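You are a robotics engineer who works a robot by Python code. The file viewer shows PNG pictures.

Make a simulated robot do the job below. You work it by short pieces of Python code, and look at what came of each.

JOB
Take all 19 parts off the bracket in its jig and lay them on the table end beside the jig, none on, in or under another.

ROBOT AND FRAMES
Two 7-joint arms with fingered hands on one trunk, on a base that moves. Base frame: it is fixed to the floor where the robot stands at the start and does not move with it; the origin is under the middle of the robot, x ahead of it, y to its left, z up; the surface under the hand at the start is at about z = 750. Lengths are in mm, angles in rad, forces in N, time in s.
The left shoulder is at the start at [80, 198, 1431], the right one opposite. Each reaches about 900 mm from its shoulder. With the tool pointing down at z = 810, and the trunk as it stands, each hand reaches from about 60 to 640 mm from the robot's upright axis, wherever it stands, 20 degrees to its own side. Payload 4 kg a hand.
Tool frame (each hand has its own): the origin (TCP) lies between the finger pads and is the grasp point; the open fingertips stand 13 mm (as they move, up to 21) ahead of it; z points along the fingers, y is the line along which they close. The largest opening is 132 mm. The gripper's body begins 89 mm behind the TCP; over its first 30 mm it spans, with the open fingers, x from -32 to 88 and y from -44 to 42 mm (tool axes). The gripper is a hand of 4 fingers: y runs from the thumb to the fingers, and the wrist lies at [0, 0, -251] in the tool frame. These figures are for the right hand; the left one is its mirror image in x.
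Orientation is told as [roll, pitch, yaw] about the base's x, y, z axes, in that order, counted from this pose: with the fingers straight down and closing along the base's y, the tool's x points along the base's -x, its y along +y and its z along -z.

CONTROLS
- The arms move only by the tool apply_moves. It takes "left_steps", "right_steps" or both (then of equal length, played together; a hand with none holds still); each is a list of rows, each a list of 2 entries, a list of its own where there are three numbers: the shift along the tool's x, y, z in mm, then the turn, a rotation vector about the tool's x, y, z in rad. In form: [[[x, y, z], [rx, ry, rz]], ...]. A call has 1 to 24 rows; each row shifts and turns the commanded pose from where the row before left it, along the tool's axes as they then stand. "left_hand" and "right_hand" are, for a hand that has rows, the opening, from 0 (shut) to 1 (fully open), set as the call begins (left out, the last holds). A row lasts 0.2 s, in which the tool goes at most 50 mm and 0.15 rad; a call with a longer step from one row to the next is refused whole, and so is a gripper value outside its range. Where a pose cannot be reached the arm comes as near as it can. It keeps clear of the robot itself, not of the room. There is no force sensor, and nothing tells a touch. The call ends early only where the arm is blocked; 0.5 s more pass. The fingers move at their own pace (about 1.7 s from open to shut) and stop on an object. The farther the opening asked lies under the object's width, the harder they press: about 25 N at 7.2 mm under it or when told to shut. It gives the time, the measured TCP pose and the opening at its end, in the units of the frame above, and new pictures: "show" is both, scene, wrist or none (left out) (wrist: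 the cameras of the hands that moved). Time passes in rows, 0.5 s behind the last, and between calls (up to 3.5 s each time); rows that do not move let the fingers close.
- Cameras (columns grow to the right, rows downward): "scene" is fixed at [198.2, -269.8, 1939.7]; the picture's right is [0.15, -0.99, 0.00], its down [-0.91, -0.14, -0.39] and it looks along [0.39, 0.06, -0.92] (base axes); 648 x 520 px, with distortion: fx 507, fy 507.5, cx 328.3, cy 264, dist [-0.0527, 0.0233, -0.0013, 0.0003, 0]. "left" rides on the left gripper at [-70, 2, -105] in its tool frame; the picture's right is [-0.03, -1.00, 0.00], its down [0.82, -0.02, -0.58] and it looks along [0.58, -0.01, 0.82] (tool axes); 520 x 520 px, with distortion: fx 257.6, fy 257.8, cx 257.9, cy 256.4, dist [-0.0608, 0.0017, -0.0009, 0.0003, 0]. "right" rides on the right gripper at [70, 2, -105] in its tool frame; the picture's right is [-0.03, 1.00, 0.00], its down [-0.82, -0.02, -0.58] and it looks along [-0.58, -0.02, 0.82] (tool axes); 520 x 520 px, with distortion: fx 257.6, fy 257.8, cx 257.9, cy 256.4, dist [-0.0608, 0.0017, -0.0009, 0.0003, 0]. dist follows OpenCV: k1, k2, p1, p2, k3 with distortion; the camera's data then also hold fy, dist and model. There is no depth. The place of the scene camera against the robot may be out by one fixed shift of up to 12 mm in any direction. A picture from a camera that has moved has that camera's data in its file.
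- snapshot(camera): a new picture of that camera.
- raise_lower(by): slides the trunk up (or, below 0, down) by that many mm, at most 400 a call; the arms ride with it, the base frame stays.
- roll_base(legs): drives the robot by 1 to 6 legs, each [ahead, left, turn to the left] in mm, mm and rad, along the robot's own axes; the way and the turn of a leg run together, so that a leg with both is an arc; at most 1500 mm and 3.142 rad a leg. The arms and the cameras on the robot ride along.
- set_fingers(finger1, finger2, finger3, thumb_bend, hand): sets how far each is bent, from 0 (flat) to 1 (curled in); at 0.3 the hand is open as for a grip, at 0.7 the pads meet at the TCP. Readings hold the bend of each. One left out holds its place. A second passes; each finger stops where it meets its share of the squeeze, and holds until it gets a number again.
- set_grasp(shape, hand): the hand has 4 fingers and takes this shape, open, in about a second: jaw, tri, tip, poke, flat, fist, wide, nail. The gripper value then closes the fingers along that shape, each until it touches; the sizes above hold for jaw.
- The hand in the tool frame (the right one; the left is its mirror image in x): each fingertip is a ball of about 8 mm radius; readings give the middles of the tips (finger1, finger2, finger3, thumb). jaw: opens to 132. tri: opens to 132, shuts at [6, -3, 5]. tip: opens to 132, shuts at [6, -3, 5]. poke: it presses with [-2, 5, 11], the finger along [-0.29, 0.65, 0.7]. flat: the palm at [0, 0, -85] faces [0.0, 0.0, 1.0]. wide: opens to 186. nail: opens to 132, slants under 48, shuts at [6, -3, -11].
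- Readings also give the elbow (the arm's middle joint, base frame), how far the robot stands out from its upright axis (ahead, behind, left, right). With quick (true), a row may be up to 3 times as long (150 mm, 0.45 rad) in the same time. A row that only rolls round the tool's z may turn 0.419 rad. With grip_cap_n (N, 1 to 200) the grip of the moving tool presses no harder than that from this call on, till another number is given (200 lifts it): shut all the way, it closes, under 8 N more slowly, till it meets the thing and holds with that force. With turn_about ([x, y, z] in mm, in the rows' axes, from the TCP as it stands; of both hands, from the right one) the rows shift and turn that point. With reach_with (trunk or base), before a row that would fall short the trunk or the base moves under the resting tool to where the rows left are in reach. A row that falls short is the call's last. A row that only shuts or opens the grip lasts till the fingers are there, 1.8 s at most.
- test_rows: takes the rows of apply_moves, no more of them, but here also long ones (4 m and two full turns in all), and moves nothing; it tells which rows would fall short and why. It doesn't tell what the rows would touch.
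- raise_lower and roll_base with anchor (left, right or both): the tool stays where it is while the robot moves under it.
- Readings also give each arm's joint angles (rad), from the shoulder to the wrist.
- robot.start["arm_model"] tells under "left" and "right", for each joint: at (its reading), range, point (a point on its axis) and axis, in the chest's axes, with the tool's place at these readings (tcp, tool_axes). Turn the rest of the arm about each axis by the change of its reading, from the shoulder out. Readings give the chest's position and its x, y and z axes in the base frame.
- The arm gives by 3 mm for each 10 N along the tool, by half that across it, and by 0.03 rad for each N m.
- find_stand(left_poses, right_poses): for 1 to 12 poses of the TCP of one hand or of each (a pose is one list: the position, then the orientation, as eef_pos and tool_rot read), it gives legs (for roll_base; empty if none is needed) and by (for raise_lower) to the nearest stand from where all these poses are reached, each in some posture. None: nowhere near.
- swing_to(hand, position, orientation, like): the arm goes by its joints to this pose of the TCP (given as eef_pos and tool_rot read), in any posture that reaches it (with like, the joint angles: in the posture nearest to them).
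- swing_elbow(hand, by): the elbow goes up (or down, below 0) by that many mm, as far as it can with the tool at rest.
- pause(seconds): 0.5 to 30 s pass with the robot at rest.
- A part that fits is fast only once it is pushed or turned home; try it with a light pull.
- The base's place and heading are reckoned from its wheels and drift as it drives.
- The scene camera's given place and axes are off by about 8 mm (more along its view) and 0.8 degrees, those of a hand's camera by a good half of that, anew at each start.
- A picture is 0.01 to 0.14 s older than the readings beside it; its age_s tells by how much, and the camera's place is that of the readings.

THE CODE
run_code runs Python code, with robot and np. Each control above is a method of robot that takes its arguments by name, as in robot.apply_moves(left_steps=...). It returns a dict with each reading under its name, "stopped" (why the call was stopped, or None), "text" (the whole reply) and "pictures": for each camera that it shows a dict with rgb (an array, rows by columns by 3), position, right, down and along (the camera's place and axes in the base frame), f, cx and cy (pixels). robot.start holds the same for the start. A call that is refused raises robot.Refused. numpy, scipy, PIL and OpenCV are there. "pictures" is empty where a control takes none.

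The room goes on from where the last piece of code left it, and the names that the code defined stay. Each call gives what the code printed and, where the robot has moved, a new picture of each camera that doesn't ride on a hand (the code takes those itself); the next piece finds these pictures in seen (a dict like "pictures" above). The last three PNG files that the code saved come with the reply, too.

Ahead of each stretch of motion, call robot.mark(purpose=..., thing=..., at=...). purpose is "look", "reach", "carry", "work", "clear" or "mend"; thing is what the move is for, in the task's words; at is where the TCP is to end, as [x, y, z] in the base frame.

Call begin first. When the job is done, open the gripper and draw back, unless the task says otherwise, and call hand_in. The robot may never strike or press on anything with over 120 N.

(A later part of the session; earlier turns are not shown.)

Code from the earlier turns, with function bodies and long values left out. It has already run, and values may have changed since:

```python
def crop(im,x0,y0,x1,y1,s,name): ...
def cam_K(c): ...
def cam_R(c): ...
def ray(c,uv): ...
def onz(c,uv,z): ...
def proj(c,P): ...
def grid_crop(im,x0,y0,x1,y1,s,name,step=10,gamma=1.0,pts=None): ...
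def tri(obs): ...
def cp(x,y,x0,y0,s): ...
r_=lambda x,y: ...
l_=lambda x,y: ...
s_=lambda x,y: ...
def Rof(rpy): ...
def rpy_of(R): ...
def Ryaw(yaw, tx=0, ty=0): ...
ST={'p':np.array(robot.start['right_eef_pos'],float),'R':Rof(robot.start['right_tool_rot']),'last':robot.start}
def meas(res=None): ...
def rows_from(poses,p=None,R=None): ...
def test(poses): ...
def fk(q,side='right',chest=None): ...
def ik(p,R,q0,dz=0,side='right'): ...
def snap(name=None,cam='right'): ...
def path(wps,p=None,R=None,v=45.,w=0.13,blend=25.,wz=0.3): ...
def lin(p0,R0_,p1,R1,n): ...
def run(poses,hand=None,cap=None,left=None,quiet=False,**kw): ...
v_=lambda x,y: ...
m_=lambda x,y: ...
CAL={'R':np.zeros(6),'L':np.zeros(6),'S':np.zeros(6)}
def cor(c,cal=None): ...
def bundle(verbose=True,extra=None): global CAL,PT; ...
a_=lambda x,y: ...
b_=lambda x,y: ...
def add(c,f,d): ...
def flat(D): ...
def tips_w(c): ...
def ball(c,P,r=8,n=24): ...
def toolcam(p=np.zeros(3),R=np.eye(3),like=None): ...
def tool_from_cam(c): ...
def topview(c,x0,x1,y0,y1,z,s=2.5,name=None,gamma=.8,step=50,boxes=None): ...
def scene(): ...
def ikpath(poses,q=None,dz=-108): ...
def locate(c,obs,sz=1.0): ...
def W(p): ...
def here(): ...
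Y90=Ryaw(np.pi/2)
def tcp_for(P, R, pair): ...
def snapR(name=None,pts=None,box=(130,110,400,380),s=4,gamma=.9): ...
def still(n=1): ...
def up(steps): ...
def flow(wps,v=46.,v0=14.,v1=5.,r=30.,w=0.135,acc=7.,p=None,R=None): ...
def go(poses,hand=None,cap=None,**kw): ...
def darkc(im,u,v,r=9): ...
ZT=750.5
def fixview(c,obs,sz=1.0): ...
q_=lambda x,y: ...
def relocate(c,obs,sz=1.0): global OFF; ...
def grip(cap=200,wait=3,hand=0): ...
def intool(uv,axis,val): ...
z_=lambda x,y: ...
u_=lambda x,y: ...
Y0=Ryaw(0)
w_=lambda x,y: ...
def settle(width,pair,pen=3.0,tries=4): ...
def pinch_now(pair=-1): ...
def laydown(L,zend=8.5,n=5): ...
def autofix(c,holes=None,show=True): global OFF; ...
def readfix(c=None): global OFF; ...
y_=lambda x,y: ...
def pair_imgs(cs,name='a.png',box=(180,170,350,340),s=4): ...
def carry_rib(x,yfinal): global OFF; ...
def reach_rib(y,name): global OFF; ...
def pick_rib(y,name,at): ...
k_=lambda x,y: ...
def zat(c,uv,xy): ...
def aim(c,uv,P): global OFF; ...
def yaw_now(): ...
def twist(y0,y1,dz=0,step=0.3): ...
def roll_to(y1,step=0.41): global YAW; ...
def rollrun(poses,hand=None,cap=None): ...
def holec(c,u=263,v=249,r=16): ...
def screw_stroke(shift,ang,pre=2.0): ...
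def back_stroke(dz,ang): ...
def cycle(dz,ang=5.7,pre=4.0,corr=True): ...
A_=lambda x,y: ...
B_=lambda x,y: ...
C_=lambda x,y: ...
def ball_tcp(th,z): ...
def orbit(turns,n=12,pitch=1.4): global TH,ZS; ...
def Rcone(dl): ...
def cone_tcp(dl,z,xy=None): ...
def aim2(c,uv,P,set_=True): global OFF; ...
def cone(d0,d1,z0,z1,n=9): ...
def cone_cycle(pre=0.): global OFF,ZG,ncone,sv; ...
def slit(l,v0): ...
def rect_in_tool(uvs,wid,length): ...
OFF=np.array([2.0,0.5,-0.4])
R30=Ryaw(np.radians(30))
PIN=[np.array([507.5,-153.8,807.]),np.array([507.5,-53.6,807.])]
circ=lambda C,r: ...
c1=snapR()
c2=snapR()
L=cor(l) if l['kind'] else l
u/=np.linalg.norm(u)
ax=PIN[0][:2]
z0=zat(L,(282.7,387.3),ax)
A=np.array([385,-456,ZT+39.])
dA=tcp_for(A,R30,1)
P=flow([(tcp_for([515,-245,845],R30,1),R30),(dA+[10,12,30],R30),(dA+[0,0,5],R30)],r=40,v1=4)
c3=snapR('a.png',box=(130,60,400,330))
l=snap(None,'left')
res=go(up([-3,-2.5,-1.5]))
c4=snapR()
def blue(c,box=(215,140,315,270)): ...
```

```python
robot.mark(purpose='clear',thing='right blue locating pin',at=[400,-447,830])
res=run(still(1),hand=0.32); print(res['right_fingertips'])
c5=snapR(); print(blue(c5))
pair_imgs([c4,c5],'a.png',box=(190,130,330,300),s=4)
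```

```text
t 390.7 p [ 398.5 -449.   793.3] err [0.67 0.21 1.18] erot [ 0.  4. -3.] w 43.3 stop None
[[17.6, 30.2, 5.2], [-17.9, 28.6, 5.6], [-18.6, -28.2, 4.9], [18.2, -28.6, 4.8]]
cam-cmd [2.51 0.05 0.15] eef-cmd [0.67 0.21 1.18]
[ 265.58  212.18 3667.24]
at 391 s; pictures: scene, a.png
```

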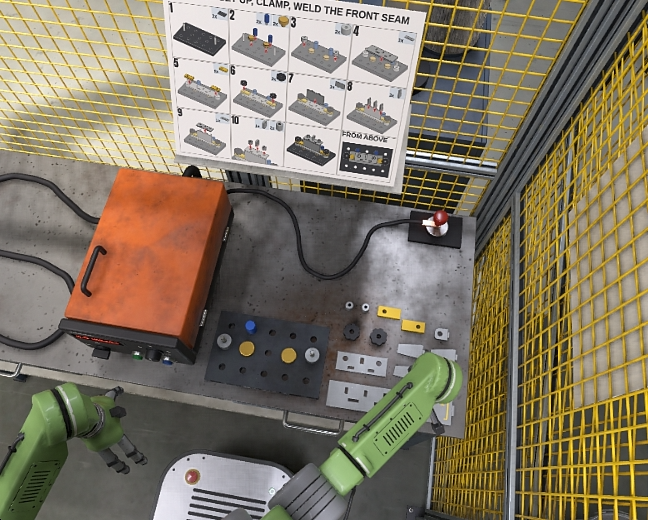

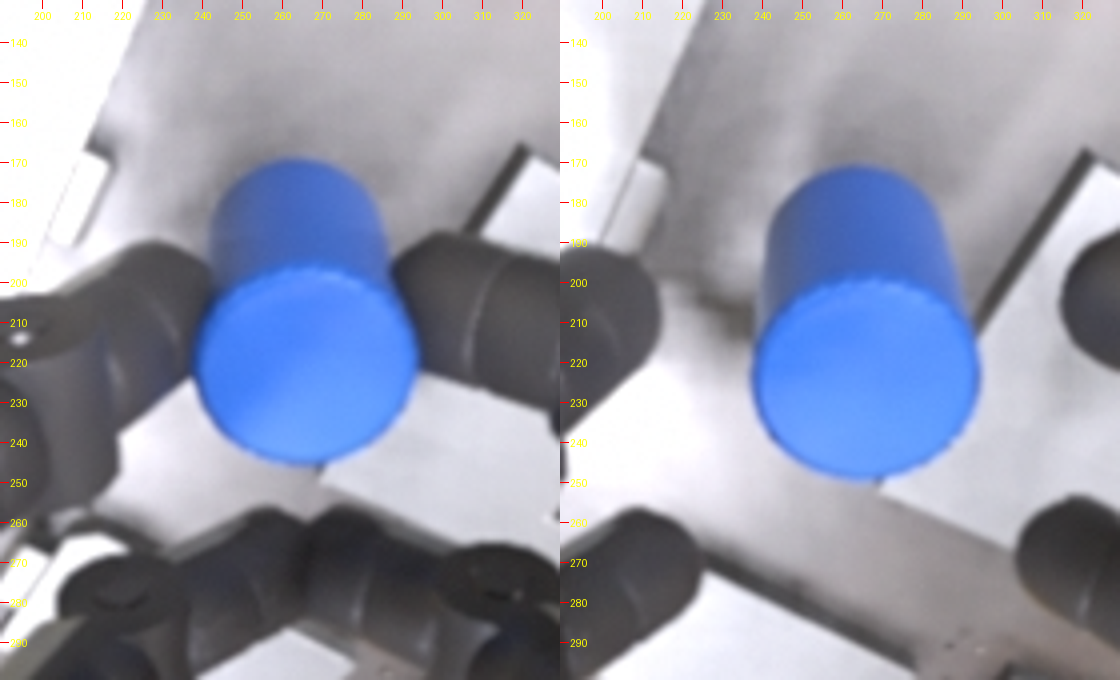

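```python
readfix()
R15=Ryaw(np.radians(15))
hv=tcp_for(PIN[1]+[0,0,14],R15,1)
h=here()
P=flow([(h+[0,0,42],R30),(np.array([490,-270,852.]),Ryaw(np.radians(22))),(np.array([522,-100,848.]),R15),(hv,R15)],r=22,v0=12)
print(len(P),test(P))
for p_,R_ in P[:4]: print(np.round(p_+OFF))
robot.mark(purpose='reach',thing='left blue locating pin',at=[float(x) for x in tcp_for(PIN[1]+[0,0,-12],R15,1)])
res=go(P)
print(res['right_joint angles'],res['chest position'])
c=snapR(); cc=autofix(c)
grid_crop(c['rgb'],130,100,400,370,4,'a.png',gamma=.8,pts=proj(cc if cc else cor(c),np.r_[circ(PIN[1],12),circ([457.5,-53.6,783],18)]))
```

```text
14 every row is in reach
right fingertips at the last pose, as now bent (base frame): [[497.0, -25.0, 821.0], [533.0, -18.0, 821.0], [547.0, -72.0, 821.0], [512.0, -82.0, 821.0]]
[ 400. -448.  810.]
[ 405. -439.  834.]
[ 422. -405.  839.]
[ 442. -365.  843.]
t 394.6 p [523.6 -49.2 827.2] err [1.39 0.45 1.98] erot [-1. -1.  0.] w 43.1 stop None
[-0.321, -0.047, 1.258, 0.333, 0.599, -1.874, -0.911] [0.1, 0.5, 1314.6]
cam-cmd [ 3.07 -0.66  1.01] eef-cmd [1.39 0.45 1.98]
holes 4 OFF [3.26 1.88 0.8 ] true-eef [ 1.88  1.43 -1.18] d [ 0.19  2.54 -0.21]
at 395 s; pictures: scene, a.png
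```

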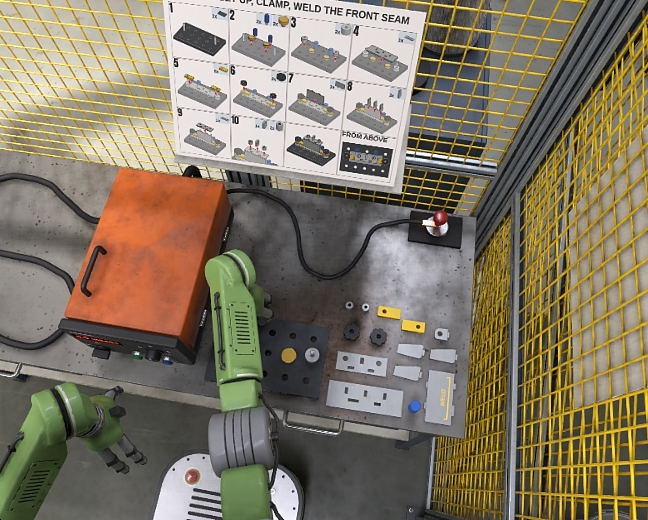

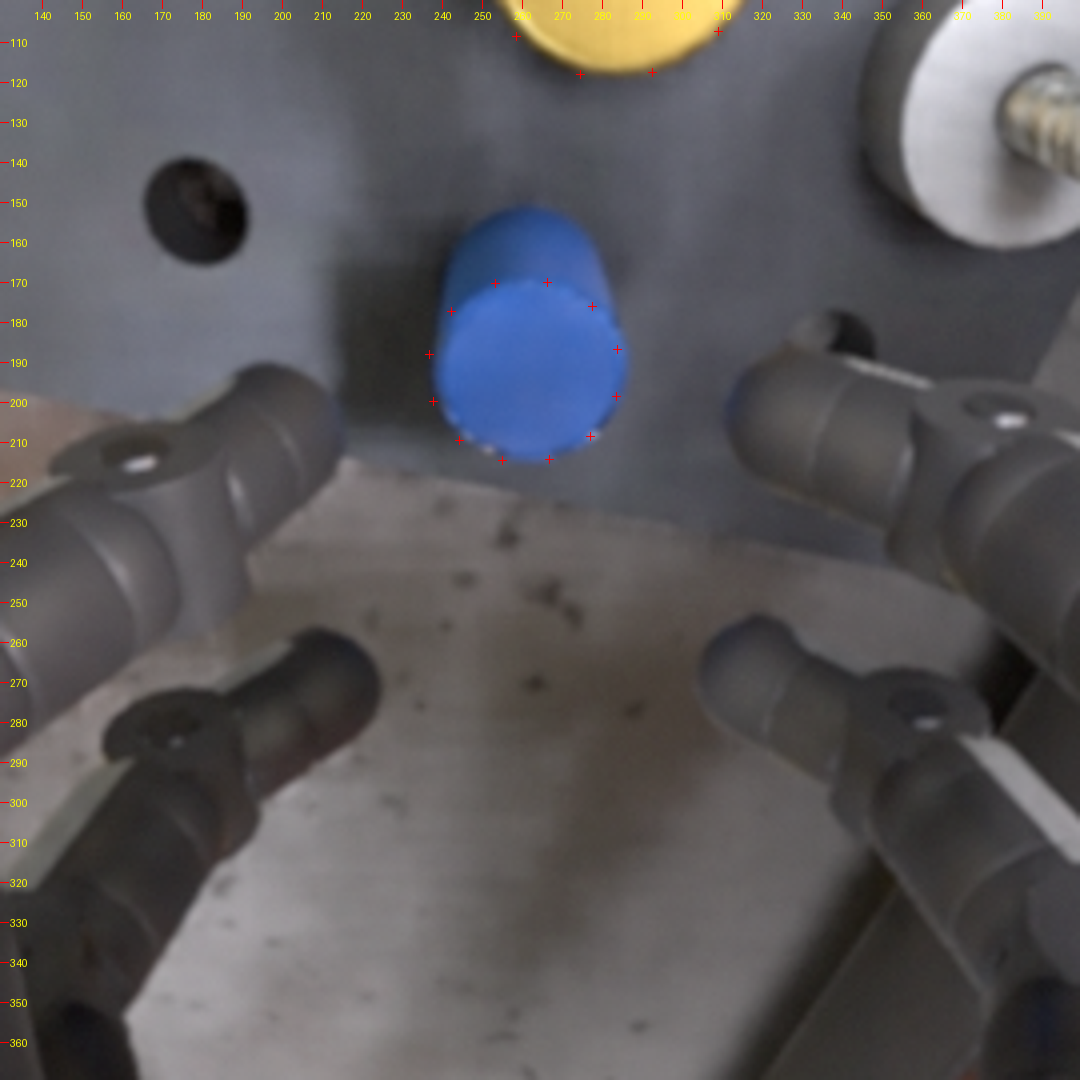

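```python
g=tcp_for(PIN[1]+[0,0.4,-12],R15,1)
res=go(flow([(g,R15)],v=16,v0=10,v1=4))
c0=snapR()
res=run(still(3),hand=0,cap=200); print(res['right_fingertips']); print(settle(24,1))
zg=meas()[0][2]
c1=snapR()
robot.mark(purpose='carry',thing='left blue locating pin',at=[441,-451,795])
res=go(up([1,2,3,4,6,8,8])); print(res['right_fingertips'])
c2=snapR()
print(blue(c1),blue(c2))
pair_imgs([c0,c1,c2],'a.png',box=(190,130,330,300),s=3.5)
Sc=scene(); topview(Sc,330,530,-580,-380,ZT+6,s=5,name='top.png',step=25)
```

```text
t 395.7 p [522.2 -51.2 799.2] err [ 0.58 -0.78  0.  ] erot [-1.  1.  0.] w 43.1 stop None
cam-cmd [ 2.78 -0.66  1.29] eef-cmd [ 0.58 -0.78  0.  ]
t 397.8 p [522.5 -51.1 799.4] err [ 0.88 -0.68  0.2 ] erot [-1. -1.  0.] w 14.6 stop None
[[18.4, 20.6, 5.1], [-17.8, 8.6, 5.1], [-17.6, -6.1, 6.1], [18.0, -20.1, 5.2]]
t 398.3 [[18.5, 19.0, 4.1], [-17.8, 5.7, 5.2], [-18.1, -4.1, 5.1], [17.9, -15.5, 4.2]]
True
cam-cmd [ 2.98 -0.66  1.46] eef-cmd [ 0.78 -0.78  0.2 ]
t 400.1 p [520.3 -49.6 832.8] err [-1.32  0.82  1.6 ] erot [-0. -2.  0.] w 12.5 stop None
[[18.5, 19.0, 4.1], [-17.8, 5.7, 5.2], [-18.1, -4.1, 5.1], [18.4, -13.9, 3.5]]
cam-cmd [1.72 0.07 0.9 ] eef-cmd [-1.32  0.82  1.6 ]
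[ 268.39  206.35 4103.1 ] [ 267.36  211.32 4241.22]
at 400 s; pictures: scene, a.png, top.png
```

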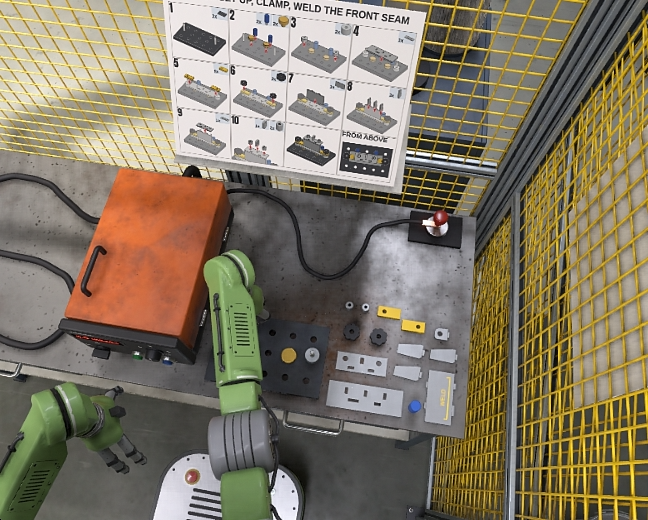

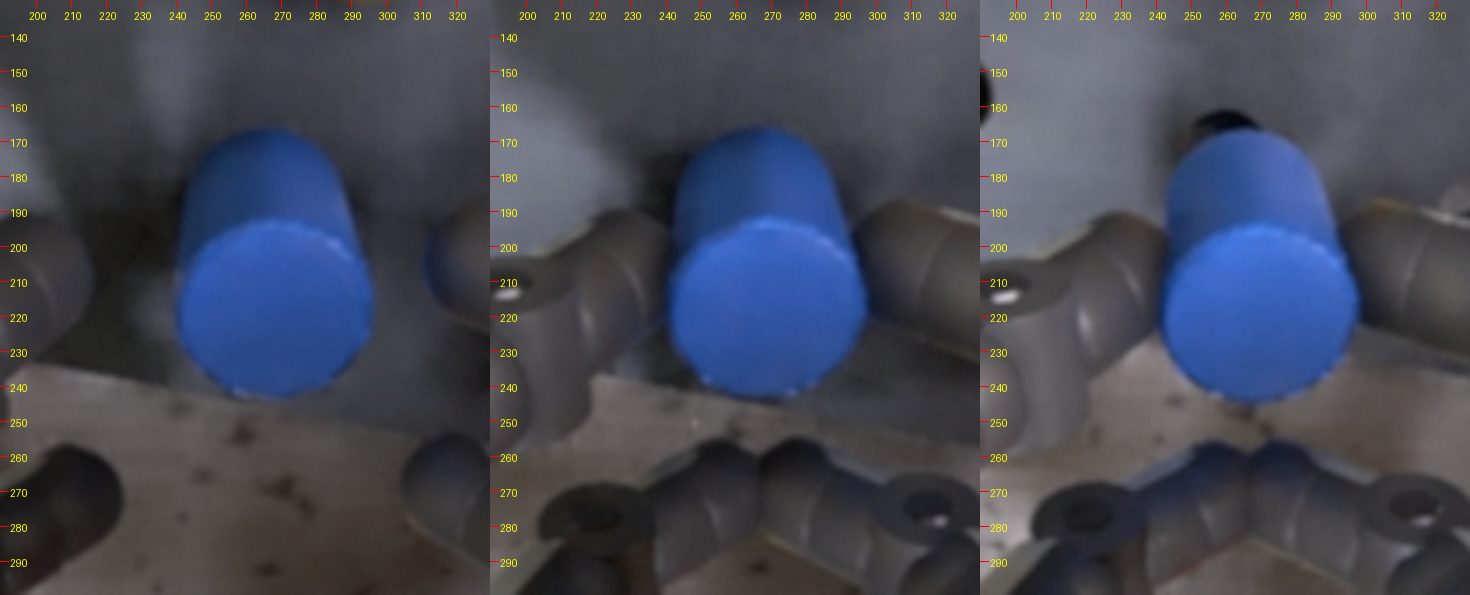

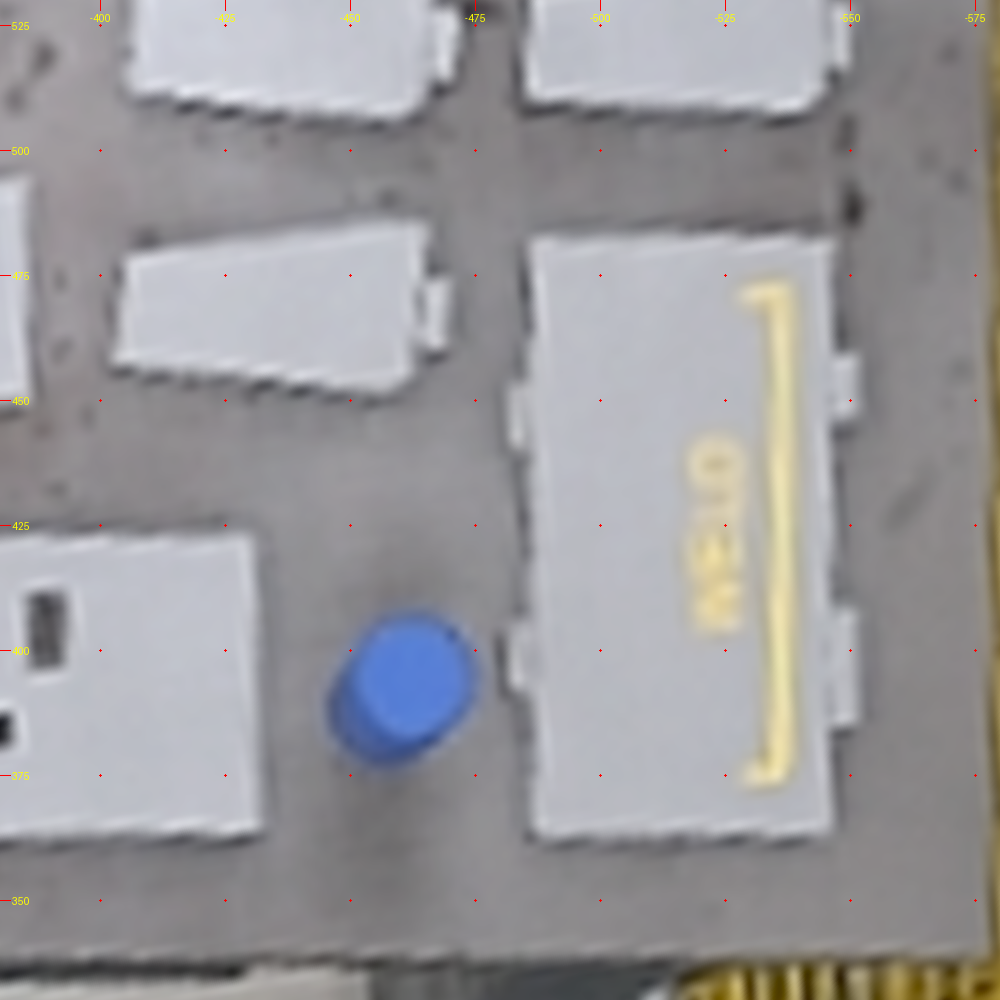

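```python
readfix()
B=np.array([425,-457,ZT+38.])
dB=tcp_for(B,R15,1); print(dB)
P=flow([(tcp_for([518,-245,845],R15,1),R15),(dB+[12,14,28],R15),(dB+[0,0,5],R15)],r=40,v1=4)
print(len(P),test(P))
robot.mark(purpose='carry',thing='left blue locating pin',at=[float(x) for x in dB])
res=go(P)
c3=snapR('a.png',box=(130,60,400,330))
print(res['right_joint angles'],res['chest position'],res['right_fingertips'])
print(blue(c3), meas()[0]+[2,.5,-.4]+R15@[18,0,43])
```

```text
[ 442.39 -452.34  793.5 ]
14 every row is in reach
right fingertips at the last pose, as now bent (base frame): [[419.0, -440.0, 794.0], [457.0, -443.0, 793.0], [460.0, -453.0, 793.0], [428.0, -472.0, 794.0]]
t 404.0 p [ 441.3 -452.1  798.7] err [-0.41  1.57  1.4 ] erot [-0. -2. -2.] w 12.6 stop None
cam-cmd [ 1.08 -0.55  0.61] eef-cmd [-0.41  1.57  1.4 ]
[0.618, -0.154, 1.189, 0.51, 0.597, -1.871, -1.852] [0.9, -0.7, 1315.4] [[18.2, 18.3, 4.3], [-17.8, 5.7, 5.2], [-18.1, -4.1, 5.1], [18.4, -13.9, 3.5]]
[ 270.77  200.88 4267.79] [ 425.91 -456.26  755.3 ]
at 404 s; pictures: scene, a.png
```

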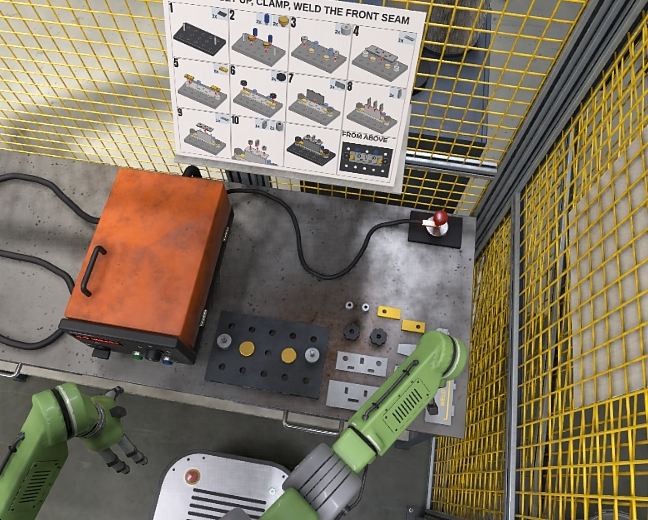

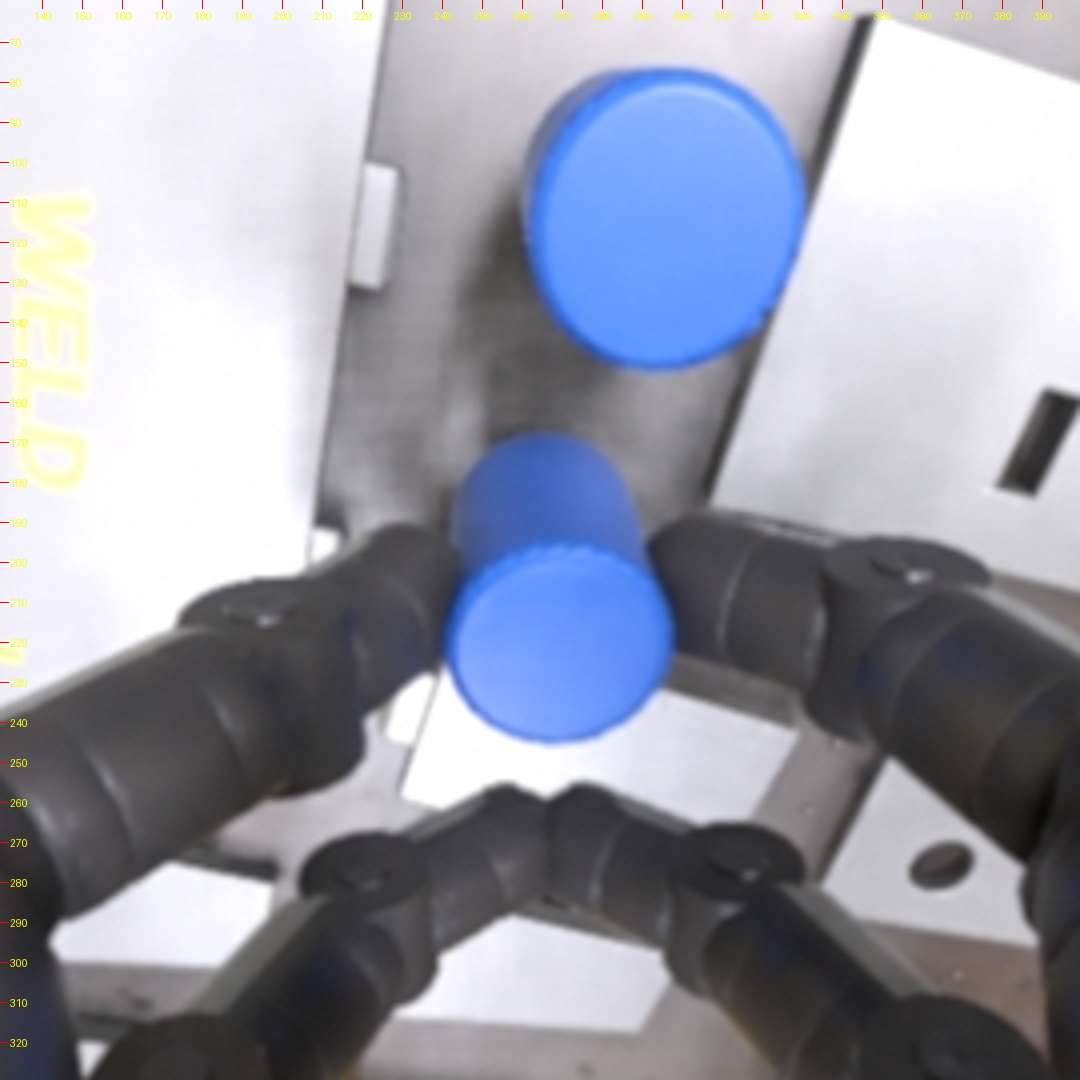

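```python
e0=meas()[0][2]-ST['p'][2]
res=go(up([-3,-2,-1.3])); print(res['right_fingertips'])
c4=snapR(); e1=meas()[0][2]-ST['p'][2]; print(e0,e1,meas()[0])
if meas()[0][2]<795.8:
    robot.mark(purpose='clear',thing='left blue locating pin',at=[442,-452,830])
    res=run(still(1),hand=0.32); print(res['right_fingertips'])
c5=snapR()
pair_imgs([c3,c4,c5],'a.png',box=(190,70,340,300),s=3)
for sp in [(652,-272,767),(651,-325,775),(650,-378,775),(630,-447,767),(650,-378,767)]:
    print(sp,test([(W([sp[0],sp[1],850]),Y0),(W(sp),Y0)]))
```

```text
t 404.7 p [ 440.5 -453.9  794.2] err [-1.21 -0.23  3.2 ] erot [-1. -1.  0.] w 12.4 stop None
[[18.2, 18.3, 4.3], [-17.8, 5.7, 5.2], [-18.1, -4.1, 5.1], [18.4, -13.9, 3.5]]
cam-cmd [ 0.29 -0.47  2.78] eef-cmd [-1.21 -0.23  3.2 ]
1.4012249298542656 3.20122492985422 [ 440.5 -453.9  794.2]
t 406.2 p [ 439.7 -452.7  789.4] err [-2.01  0.97 -1.6 ] erot [ 1. -1.  0.] w 43.4 stop None
[[17.2, 31.3, 5.1], [-18.0, 28.5, 5.1], [-18.2, -29.1, 5.0], [17.5, -28.6, 5.7]]
cam-cmd [ 0.59 -0.51 -0.85] eef-cmd [-2.01  0.97 -1.6 ]
(652, -272, 767) every row is in reach
right fingertips at the last pose, as now bent (base frame): [[633.0, -244.0, 761.0], [669.0, -246.0, 761.0], [669.0, -303.0, 761.0], [633.0, -303.0, 761.0]]
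(651, -325, 775) right hand would fall short: row 2 (row 2: the arm is stretched; short by 8.0 mm and 0.0 rad; the last pose is in reach with the trunk moved by -150.0 mm; with reach_with the robot looks for a place from which the rows are in reach)
right fingertips at the last pose, as now bent (base frame): [[632.0, -297.0, 769.0], [668.0, -299.0, 769.0], [668.0, -356.0, 770.0], [632.0, -356.0, 769.0]]
(650, -378, 775) right hand would fall short: row 2 (row 2: the arm is stretched; short by 29.0 mm and 0.0 rad; the last pose is in reach with the trunk moved by -50.0 mm; with reach_with the robot looks for a place from which the rows are in reach)
right fingertips at the last pose, as now bent (base frame): [[631.0, -349.0, 769.0], [667.0, -352.0, 770.0], [667.0, -409.0, 770.0], [631.0, -408.0, 770.0]]
(630, -447, 767) right hand would fall short: row 2 (row 2: the arm is stretched; short by 53.0 mm and 0.0 rad; the last pose is in reach with the trunk moved by -100.0 mm; with reach_with the robot looks for a place from which the rows are in reach)
right fingertips at the last pose, as now bent (base frame): [[611.0, -418.0, 762.0], [647.0, -421.0, 762.0], [647.0, -478.0, 762.0], [611.0, -477.0, 762.0]]
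(650, -378, 767) right hand would fall short: row 2 (row 2: the arm is stretched; short by 39.0 mm and 0.0 rad; the last pose is in reach with the trunk moved by -50.0 mm; with reach_with the robot looks for a place from which the rows are in reach)
right fingertips at the last pose, as now bent (base frame): [[631.0, -349.0, 761.0], [667.0, -352.0, 762.0], [667.0, -409.0, 762.0], [631.0, -408.0, 762.0]]
at 406 s; pictures: scene, a.png
```

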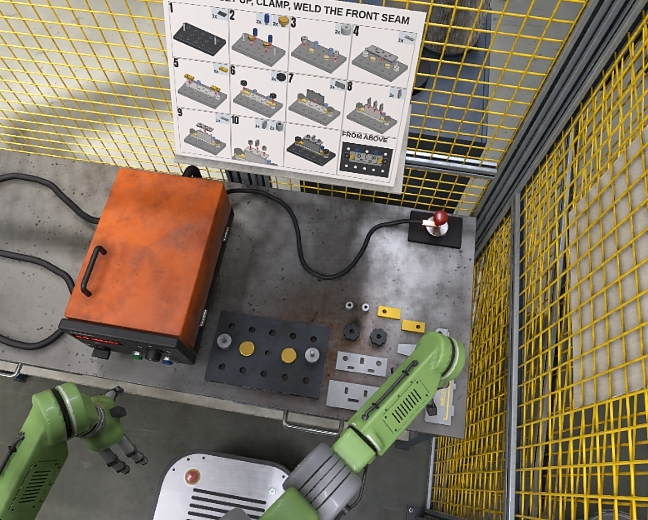

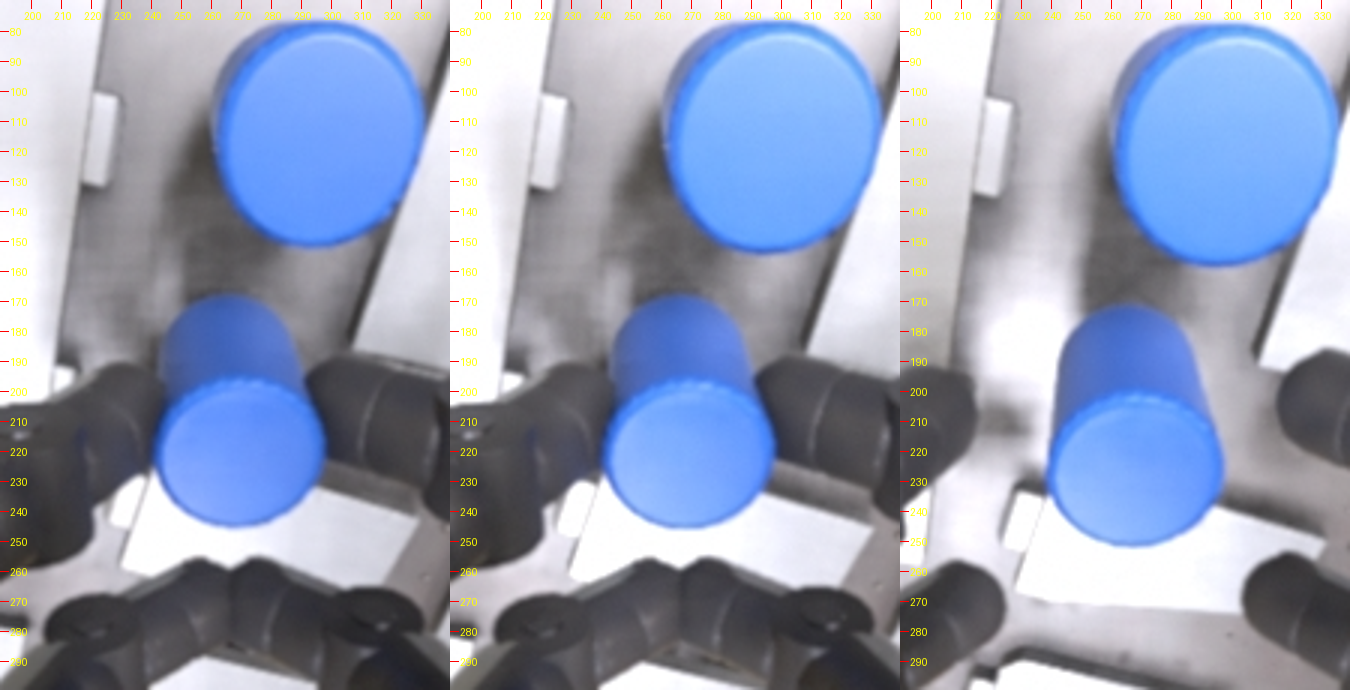

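```python
readfix(); OFF[2]=0.3
SP=[np.array([465.1,-208.7,791.]),np.array([464.2,1.3,791.])]
hv=np.array([465.1,-208.7,840.])
h=here()
P=flow([(h+[0,0,46],R15),(np.array([460,-290,852.]),Ryaw(np.radians(68))),(hv+[0,-14,8],Ryaw(np.radians(88))),(hv,Y90)],r=20,v0=12,w=.145)
print(len(P),test(P))
for p_,R_ in P: print(np.round(p_+OFF),round(np.degrees(np.arctan2(-R_[1,0],-R_[0,0]))))
robot.mark(purpose='reach',thing='right spacer',at=[465,-208.7,787])
res=go(P)
print(res['right_joint angles'],res['chest position'])
c=snapR(); cc=autofix(c)
grid_crop(c['rgb'],130,100,400,370,4,'a.png',gamma=.8,pts=proj(cc if cc else cor(c),np.r_[circ(SP[0],17),circ([457.6,-153.7,783],18)]))
Sc=scene(); topview(Sc,560,760,-520,-180,ZT+8,s=3.5,name='top.png',step=25)
```

```text
13 every row is in reach
right fingertips at the last pose, as now bent (base frame): [[435.0, -228.0, 835.0], [437.0, -192.0, 835.0], [494.0, -192.0, 835.0], [494.0, -228.0, 835.0]]
[ 442. -452.  808.] 15
[ 442. -447.  833.] 15
[ 445. -427.  840.] 23
[ 447. -402.  842.] 31
[ 450. -377.  844.] 39
[ 453. -353.  846.] 48
[ 456. -328.  849.] 56
[ 459. -303.  851.] 64
[ 461. -277.  851.] 72
[ 463. -251.  850.] 80
[ 465. -230.  848.] 85
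[ 465. -216.  844.] 89
[ 465. -209.  840.] 90
t 409.8 p [ 465.1 -208.5  837.9] err [-0.01  1.67 -1.8 ] erot [-2.  0. -4.] w 43.1 stop None
[0.03, -0.476, 1.384, 0.778, 0.702, -2.079, -2.463] [0.8, -0.7, 1314.8]
cam-cmd [ 1.6   0.72 -1.09] eef-cmd [-0.01  1.67 -1.8 ]
holes 7 OFF [ 1.38  1.1  -2.23] true-eef [ 1.39 -0.57 -0.43] d [-0.22  0.38 -1.14]
at 410 s; pictures: scene, a.png, top.png
```

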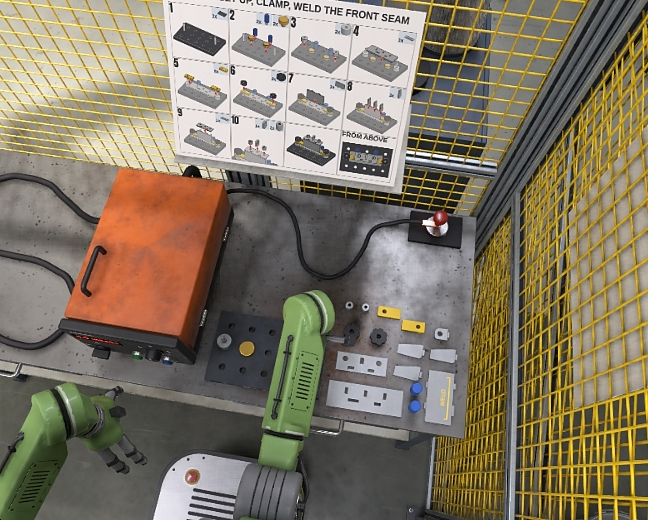

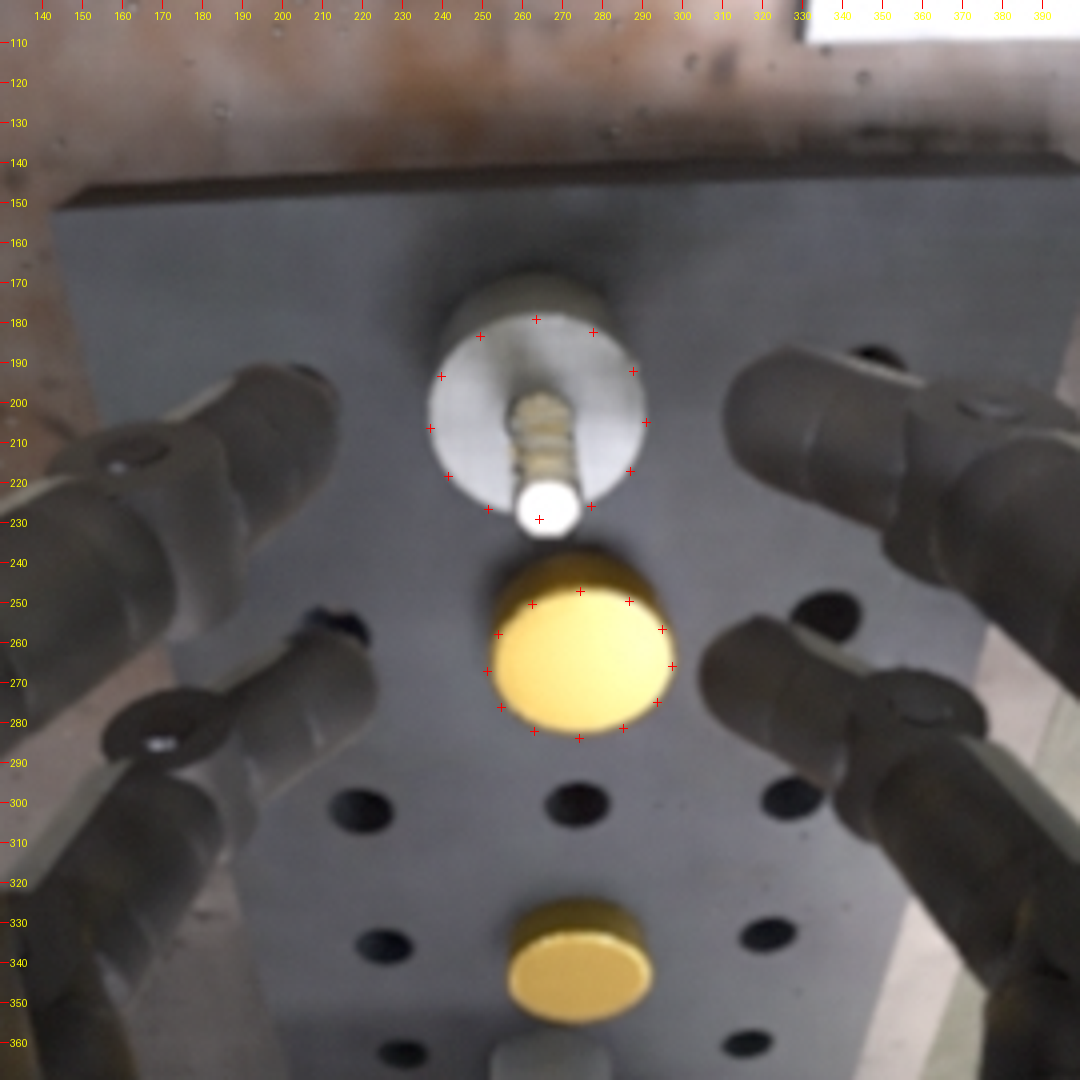

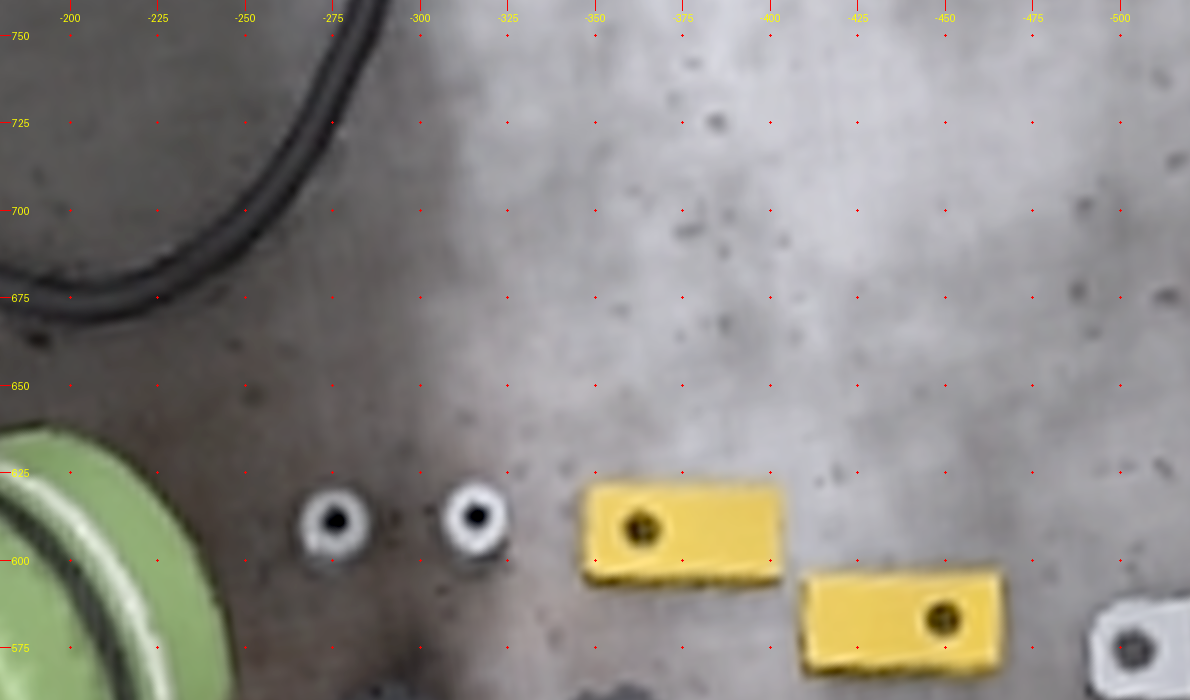

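```python
OFF[2]=-0.9
g=np.array([465.1,-209.0,787.3])
res=go(flow([(g,Y90)],v=22,v0=12,v1=4))
c0=snapR()
res=run(still(3),hand=0,cap=200); print(res['right_fingertips']); print(settle(19,1,pen=3))
zg=meas()[0][2]
c1=snapR()
robot.mark(purpose='carry',thing='right spacer',at=[652,-276,767])
res=go(up([2,3,5,7,9,10,10,9,6])); print(res['right_fingertips'])
c2=snapR()
pair_imgs([c0,c1,c2],'a.png',box=(190,160,340,310),s=3.3)
l=snap(None,'left'); grid_crop(l['rgb'],190,360,330,460,7,'l.png',gamma=.8)
```

```text
t 411.0 p [ 463.3 -211.6  786.3] err [-0.42 -1.5  -1.9 ] erot [-2.  2. -2.] w 43.1 stop None
cam-cmd [ 1.49  0.   -2.03] eef-cmd [-0.42 -1.5  -1.9 ]
t 413.3 p [ 462.  -210.7  786.1] err [-1.72 -0.6  -2.1 ] erot [-2.  1. -2.] w 8.8 stop None
[[18.7, 5.6, 4.2], [-18.7, 13.2, 4.3], [-18.1, -16.2, 4.2], [20.2, -2.5, 0.5]]
True
cam-cmd [ 0.99 -1.79 -1.48] eef-cmd [-1.72 -0.6  -2.1 ]
t 415.6 p [ 463.3 -209.8  847.9] err [-0.42  0.3  -1.3 ] erot [-1.  0. -3.] w 7.8 stop None
[[18.7, 5.6, 4.2], [-19.4, 12.1, 3.6], [-18.0, -15.7, 4.3], [20.2, -2.5, 0.5]]
cam-cmd [ 1.27 -0.35  0.27] eef-cmd [-0.42  0.3  -1.3 ]
at 416 s; pictures: scene, a.png, l.png
```

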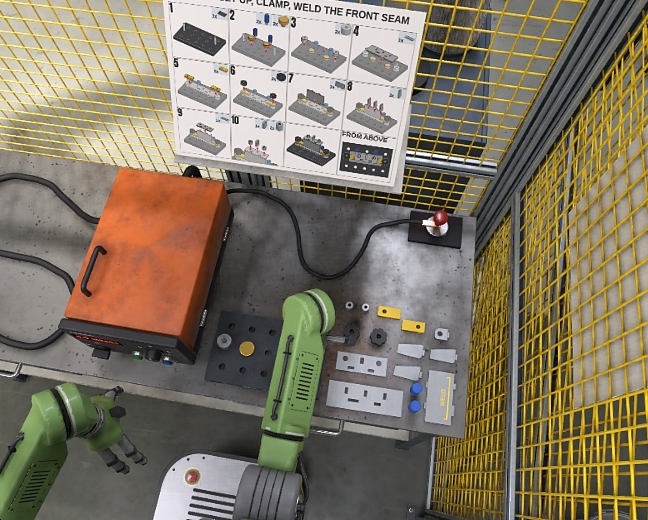

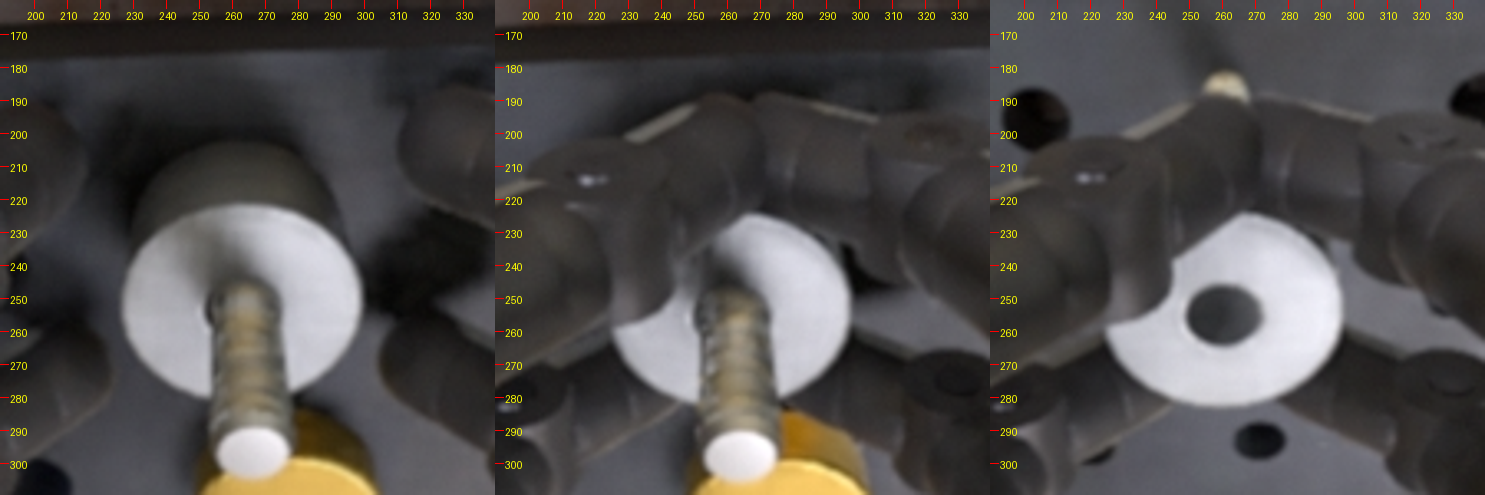

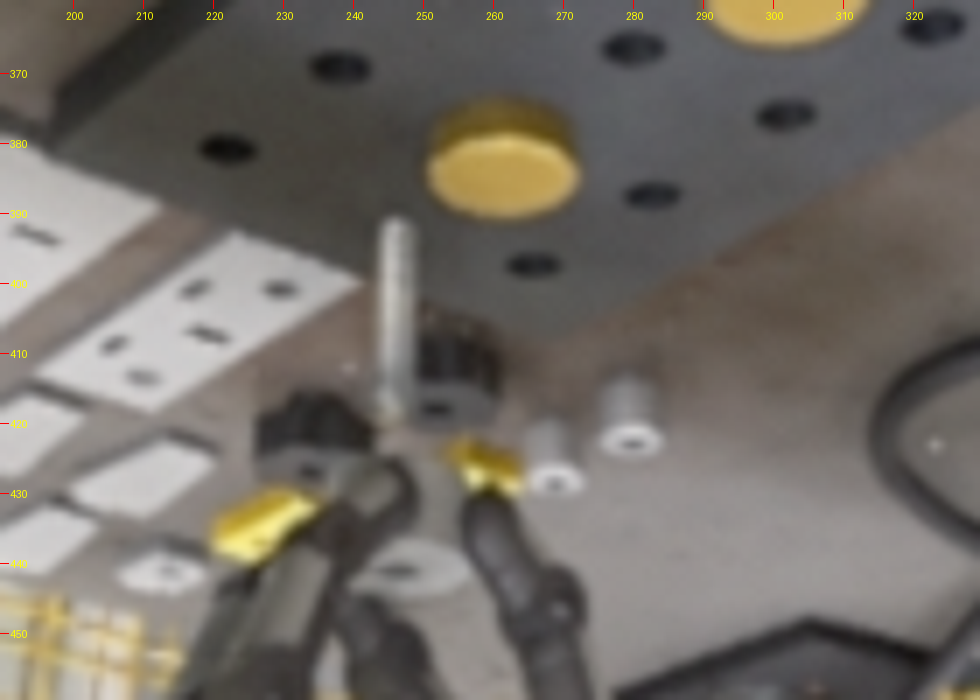

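```python
readfix()
S1=np.array([652,-276.]); dS=np.array([649.5,-276,765.4])
P=flow([(np.array([649.5,-276,846.]),Y0)],w=.145)
print(len(P),test(P))
robot.mark(purpose='carry',thing='right spacer',at=[float(x) for x in dS])
res=go(P)
print(res['right_joint angles'],res['chest position'],res['right_fingertips'])
c3=snapR(); cc=cor(c3)
grid_crop(c3['rgb'],110,40,420,350,3.4,'a.png',gamma=.8,pts=proj(cc,circ([652,-276,ZT],17)))
```

```text
12 every row is in reach
right fingertips at the last pose, as now bent (base frame): [[630.0, -272.0, 845.0], [666.0, -265.0, 845.0], [666.0, -293.0, 844.0], [628.0, -279.0, 848.0]]
t 418.6 p [ 649.7 -276.4  849.2] err [1.78 0.4  1.5 ] erot [ 4. -1.  0.] w 7.9 stop None
[0.143, 0.623, 0.686, 0.19, 0.571, -1.806, -1.148] [1.5, -0.6, 1305.0] [[18.7, 5.6, 4.2], [-19.4, 12.1, 3.6], [-18.0, -15.7, 4.3], [20.2, -2.5, 0.5]]
cam-cmd [ 1.7  -2.    0.51] eef-cmd [1.78 0.4  1.5 ]
at 419 s; pictures: scene, a.png
```

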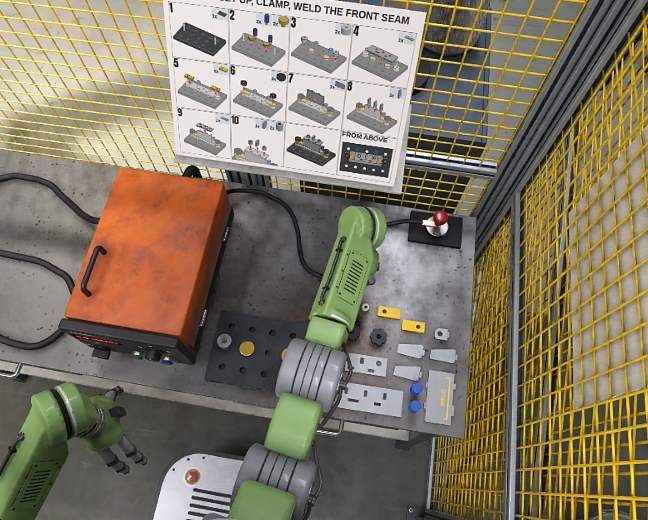

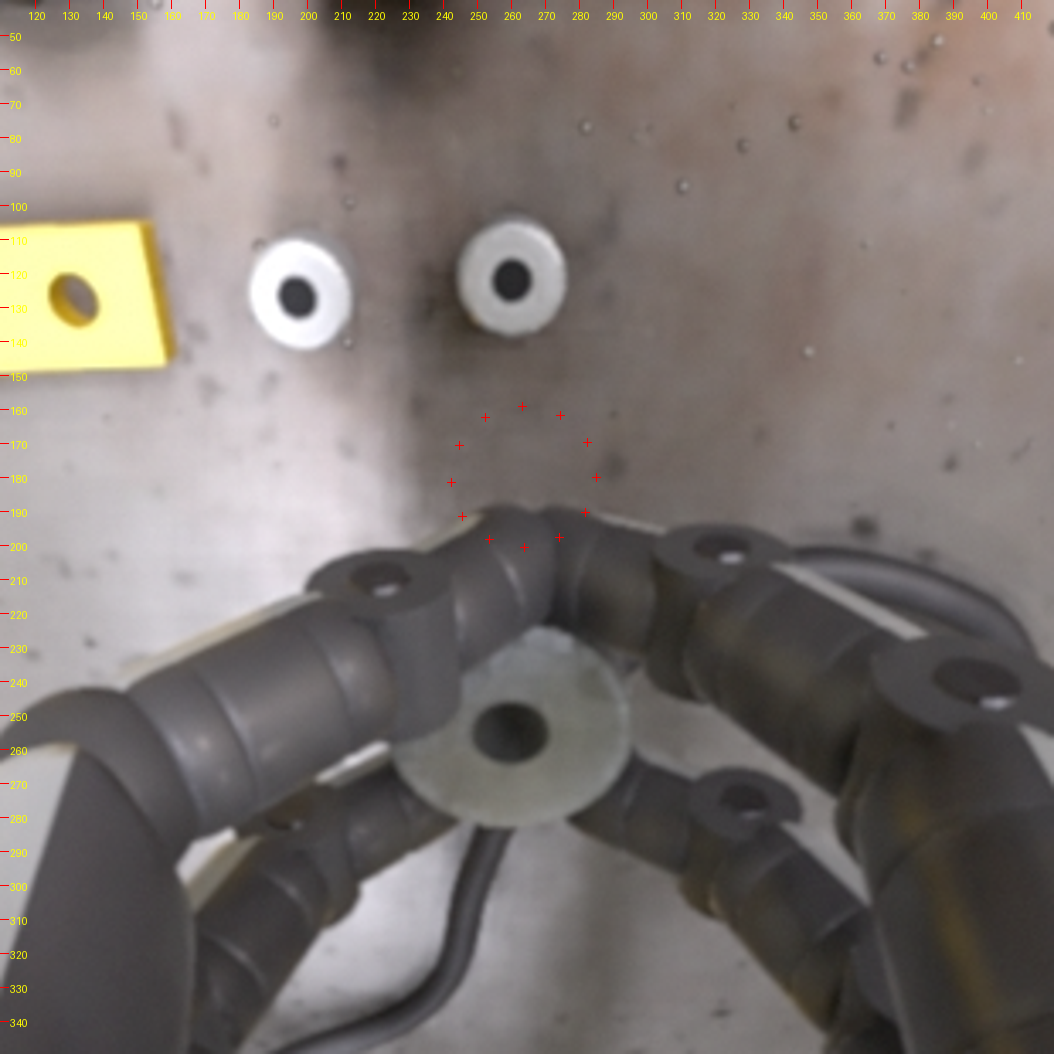

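```python
b=onz(cc,[(260,122.3),(197.5,127)],ZT+22); print(b)
pt=tool_from_cam(c3)[0]; print(pt, 'gap', pt[0]-20.2-8-(b[0,0]+9))
if pt[0]-20.2-8-(b[0,0]+9)>3:
    res=robot.raise_lower(by=-70); ST['last']=res
    ST['p']=ST['p']+[0,0,-70]
    for k in ['stopped','time_s','right_eef_pos','right_tool_rot','right_joint angles','chest position','left_eef_pos']: print(k,res[k])
    c4=snapR('a.png',box=(110,80,420,350),s=3.4)
    print(test(up([-6,-6])))
```

```text
[[ 606.3  -278.31  772.5 ]
 [ 607.69 -318.1   772.5 ]]
[ 649.62 -278.8   848.21] gap 6.118736227066847
stopped None
time_s 420.0
right_eef_pos [647.9, -278.1, 778.6]
right_tool_rot [0.002, -0.003, 0.002]
right_joint angles [0.143, 0.628, 0.665, 0.206, 0.569, -1.805, -1.15]
chest position [1.9, -1.2, 1236.3]
left_eef_pos [227.6, 130.7, 840.4]
cam-cmd [ 1.93 -1.63  1.73] eef-cmd [-0.02 -1.3   0.9 ]
every row is in reach
right fingertips at the last pose, as now bent (base frame): [[630.0, -272.0, 763.0], [666.0, -266.0, 763.0], [666.0, -294.0, 762.0], [628.0, -279.0, 766.0]]
at 420 s; pictures: scene, a.png
```

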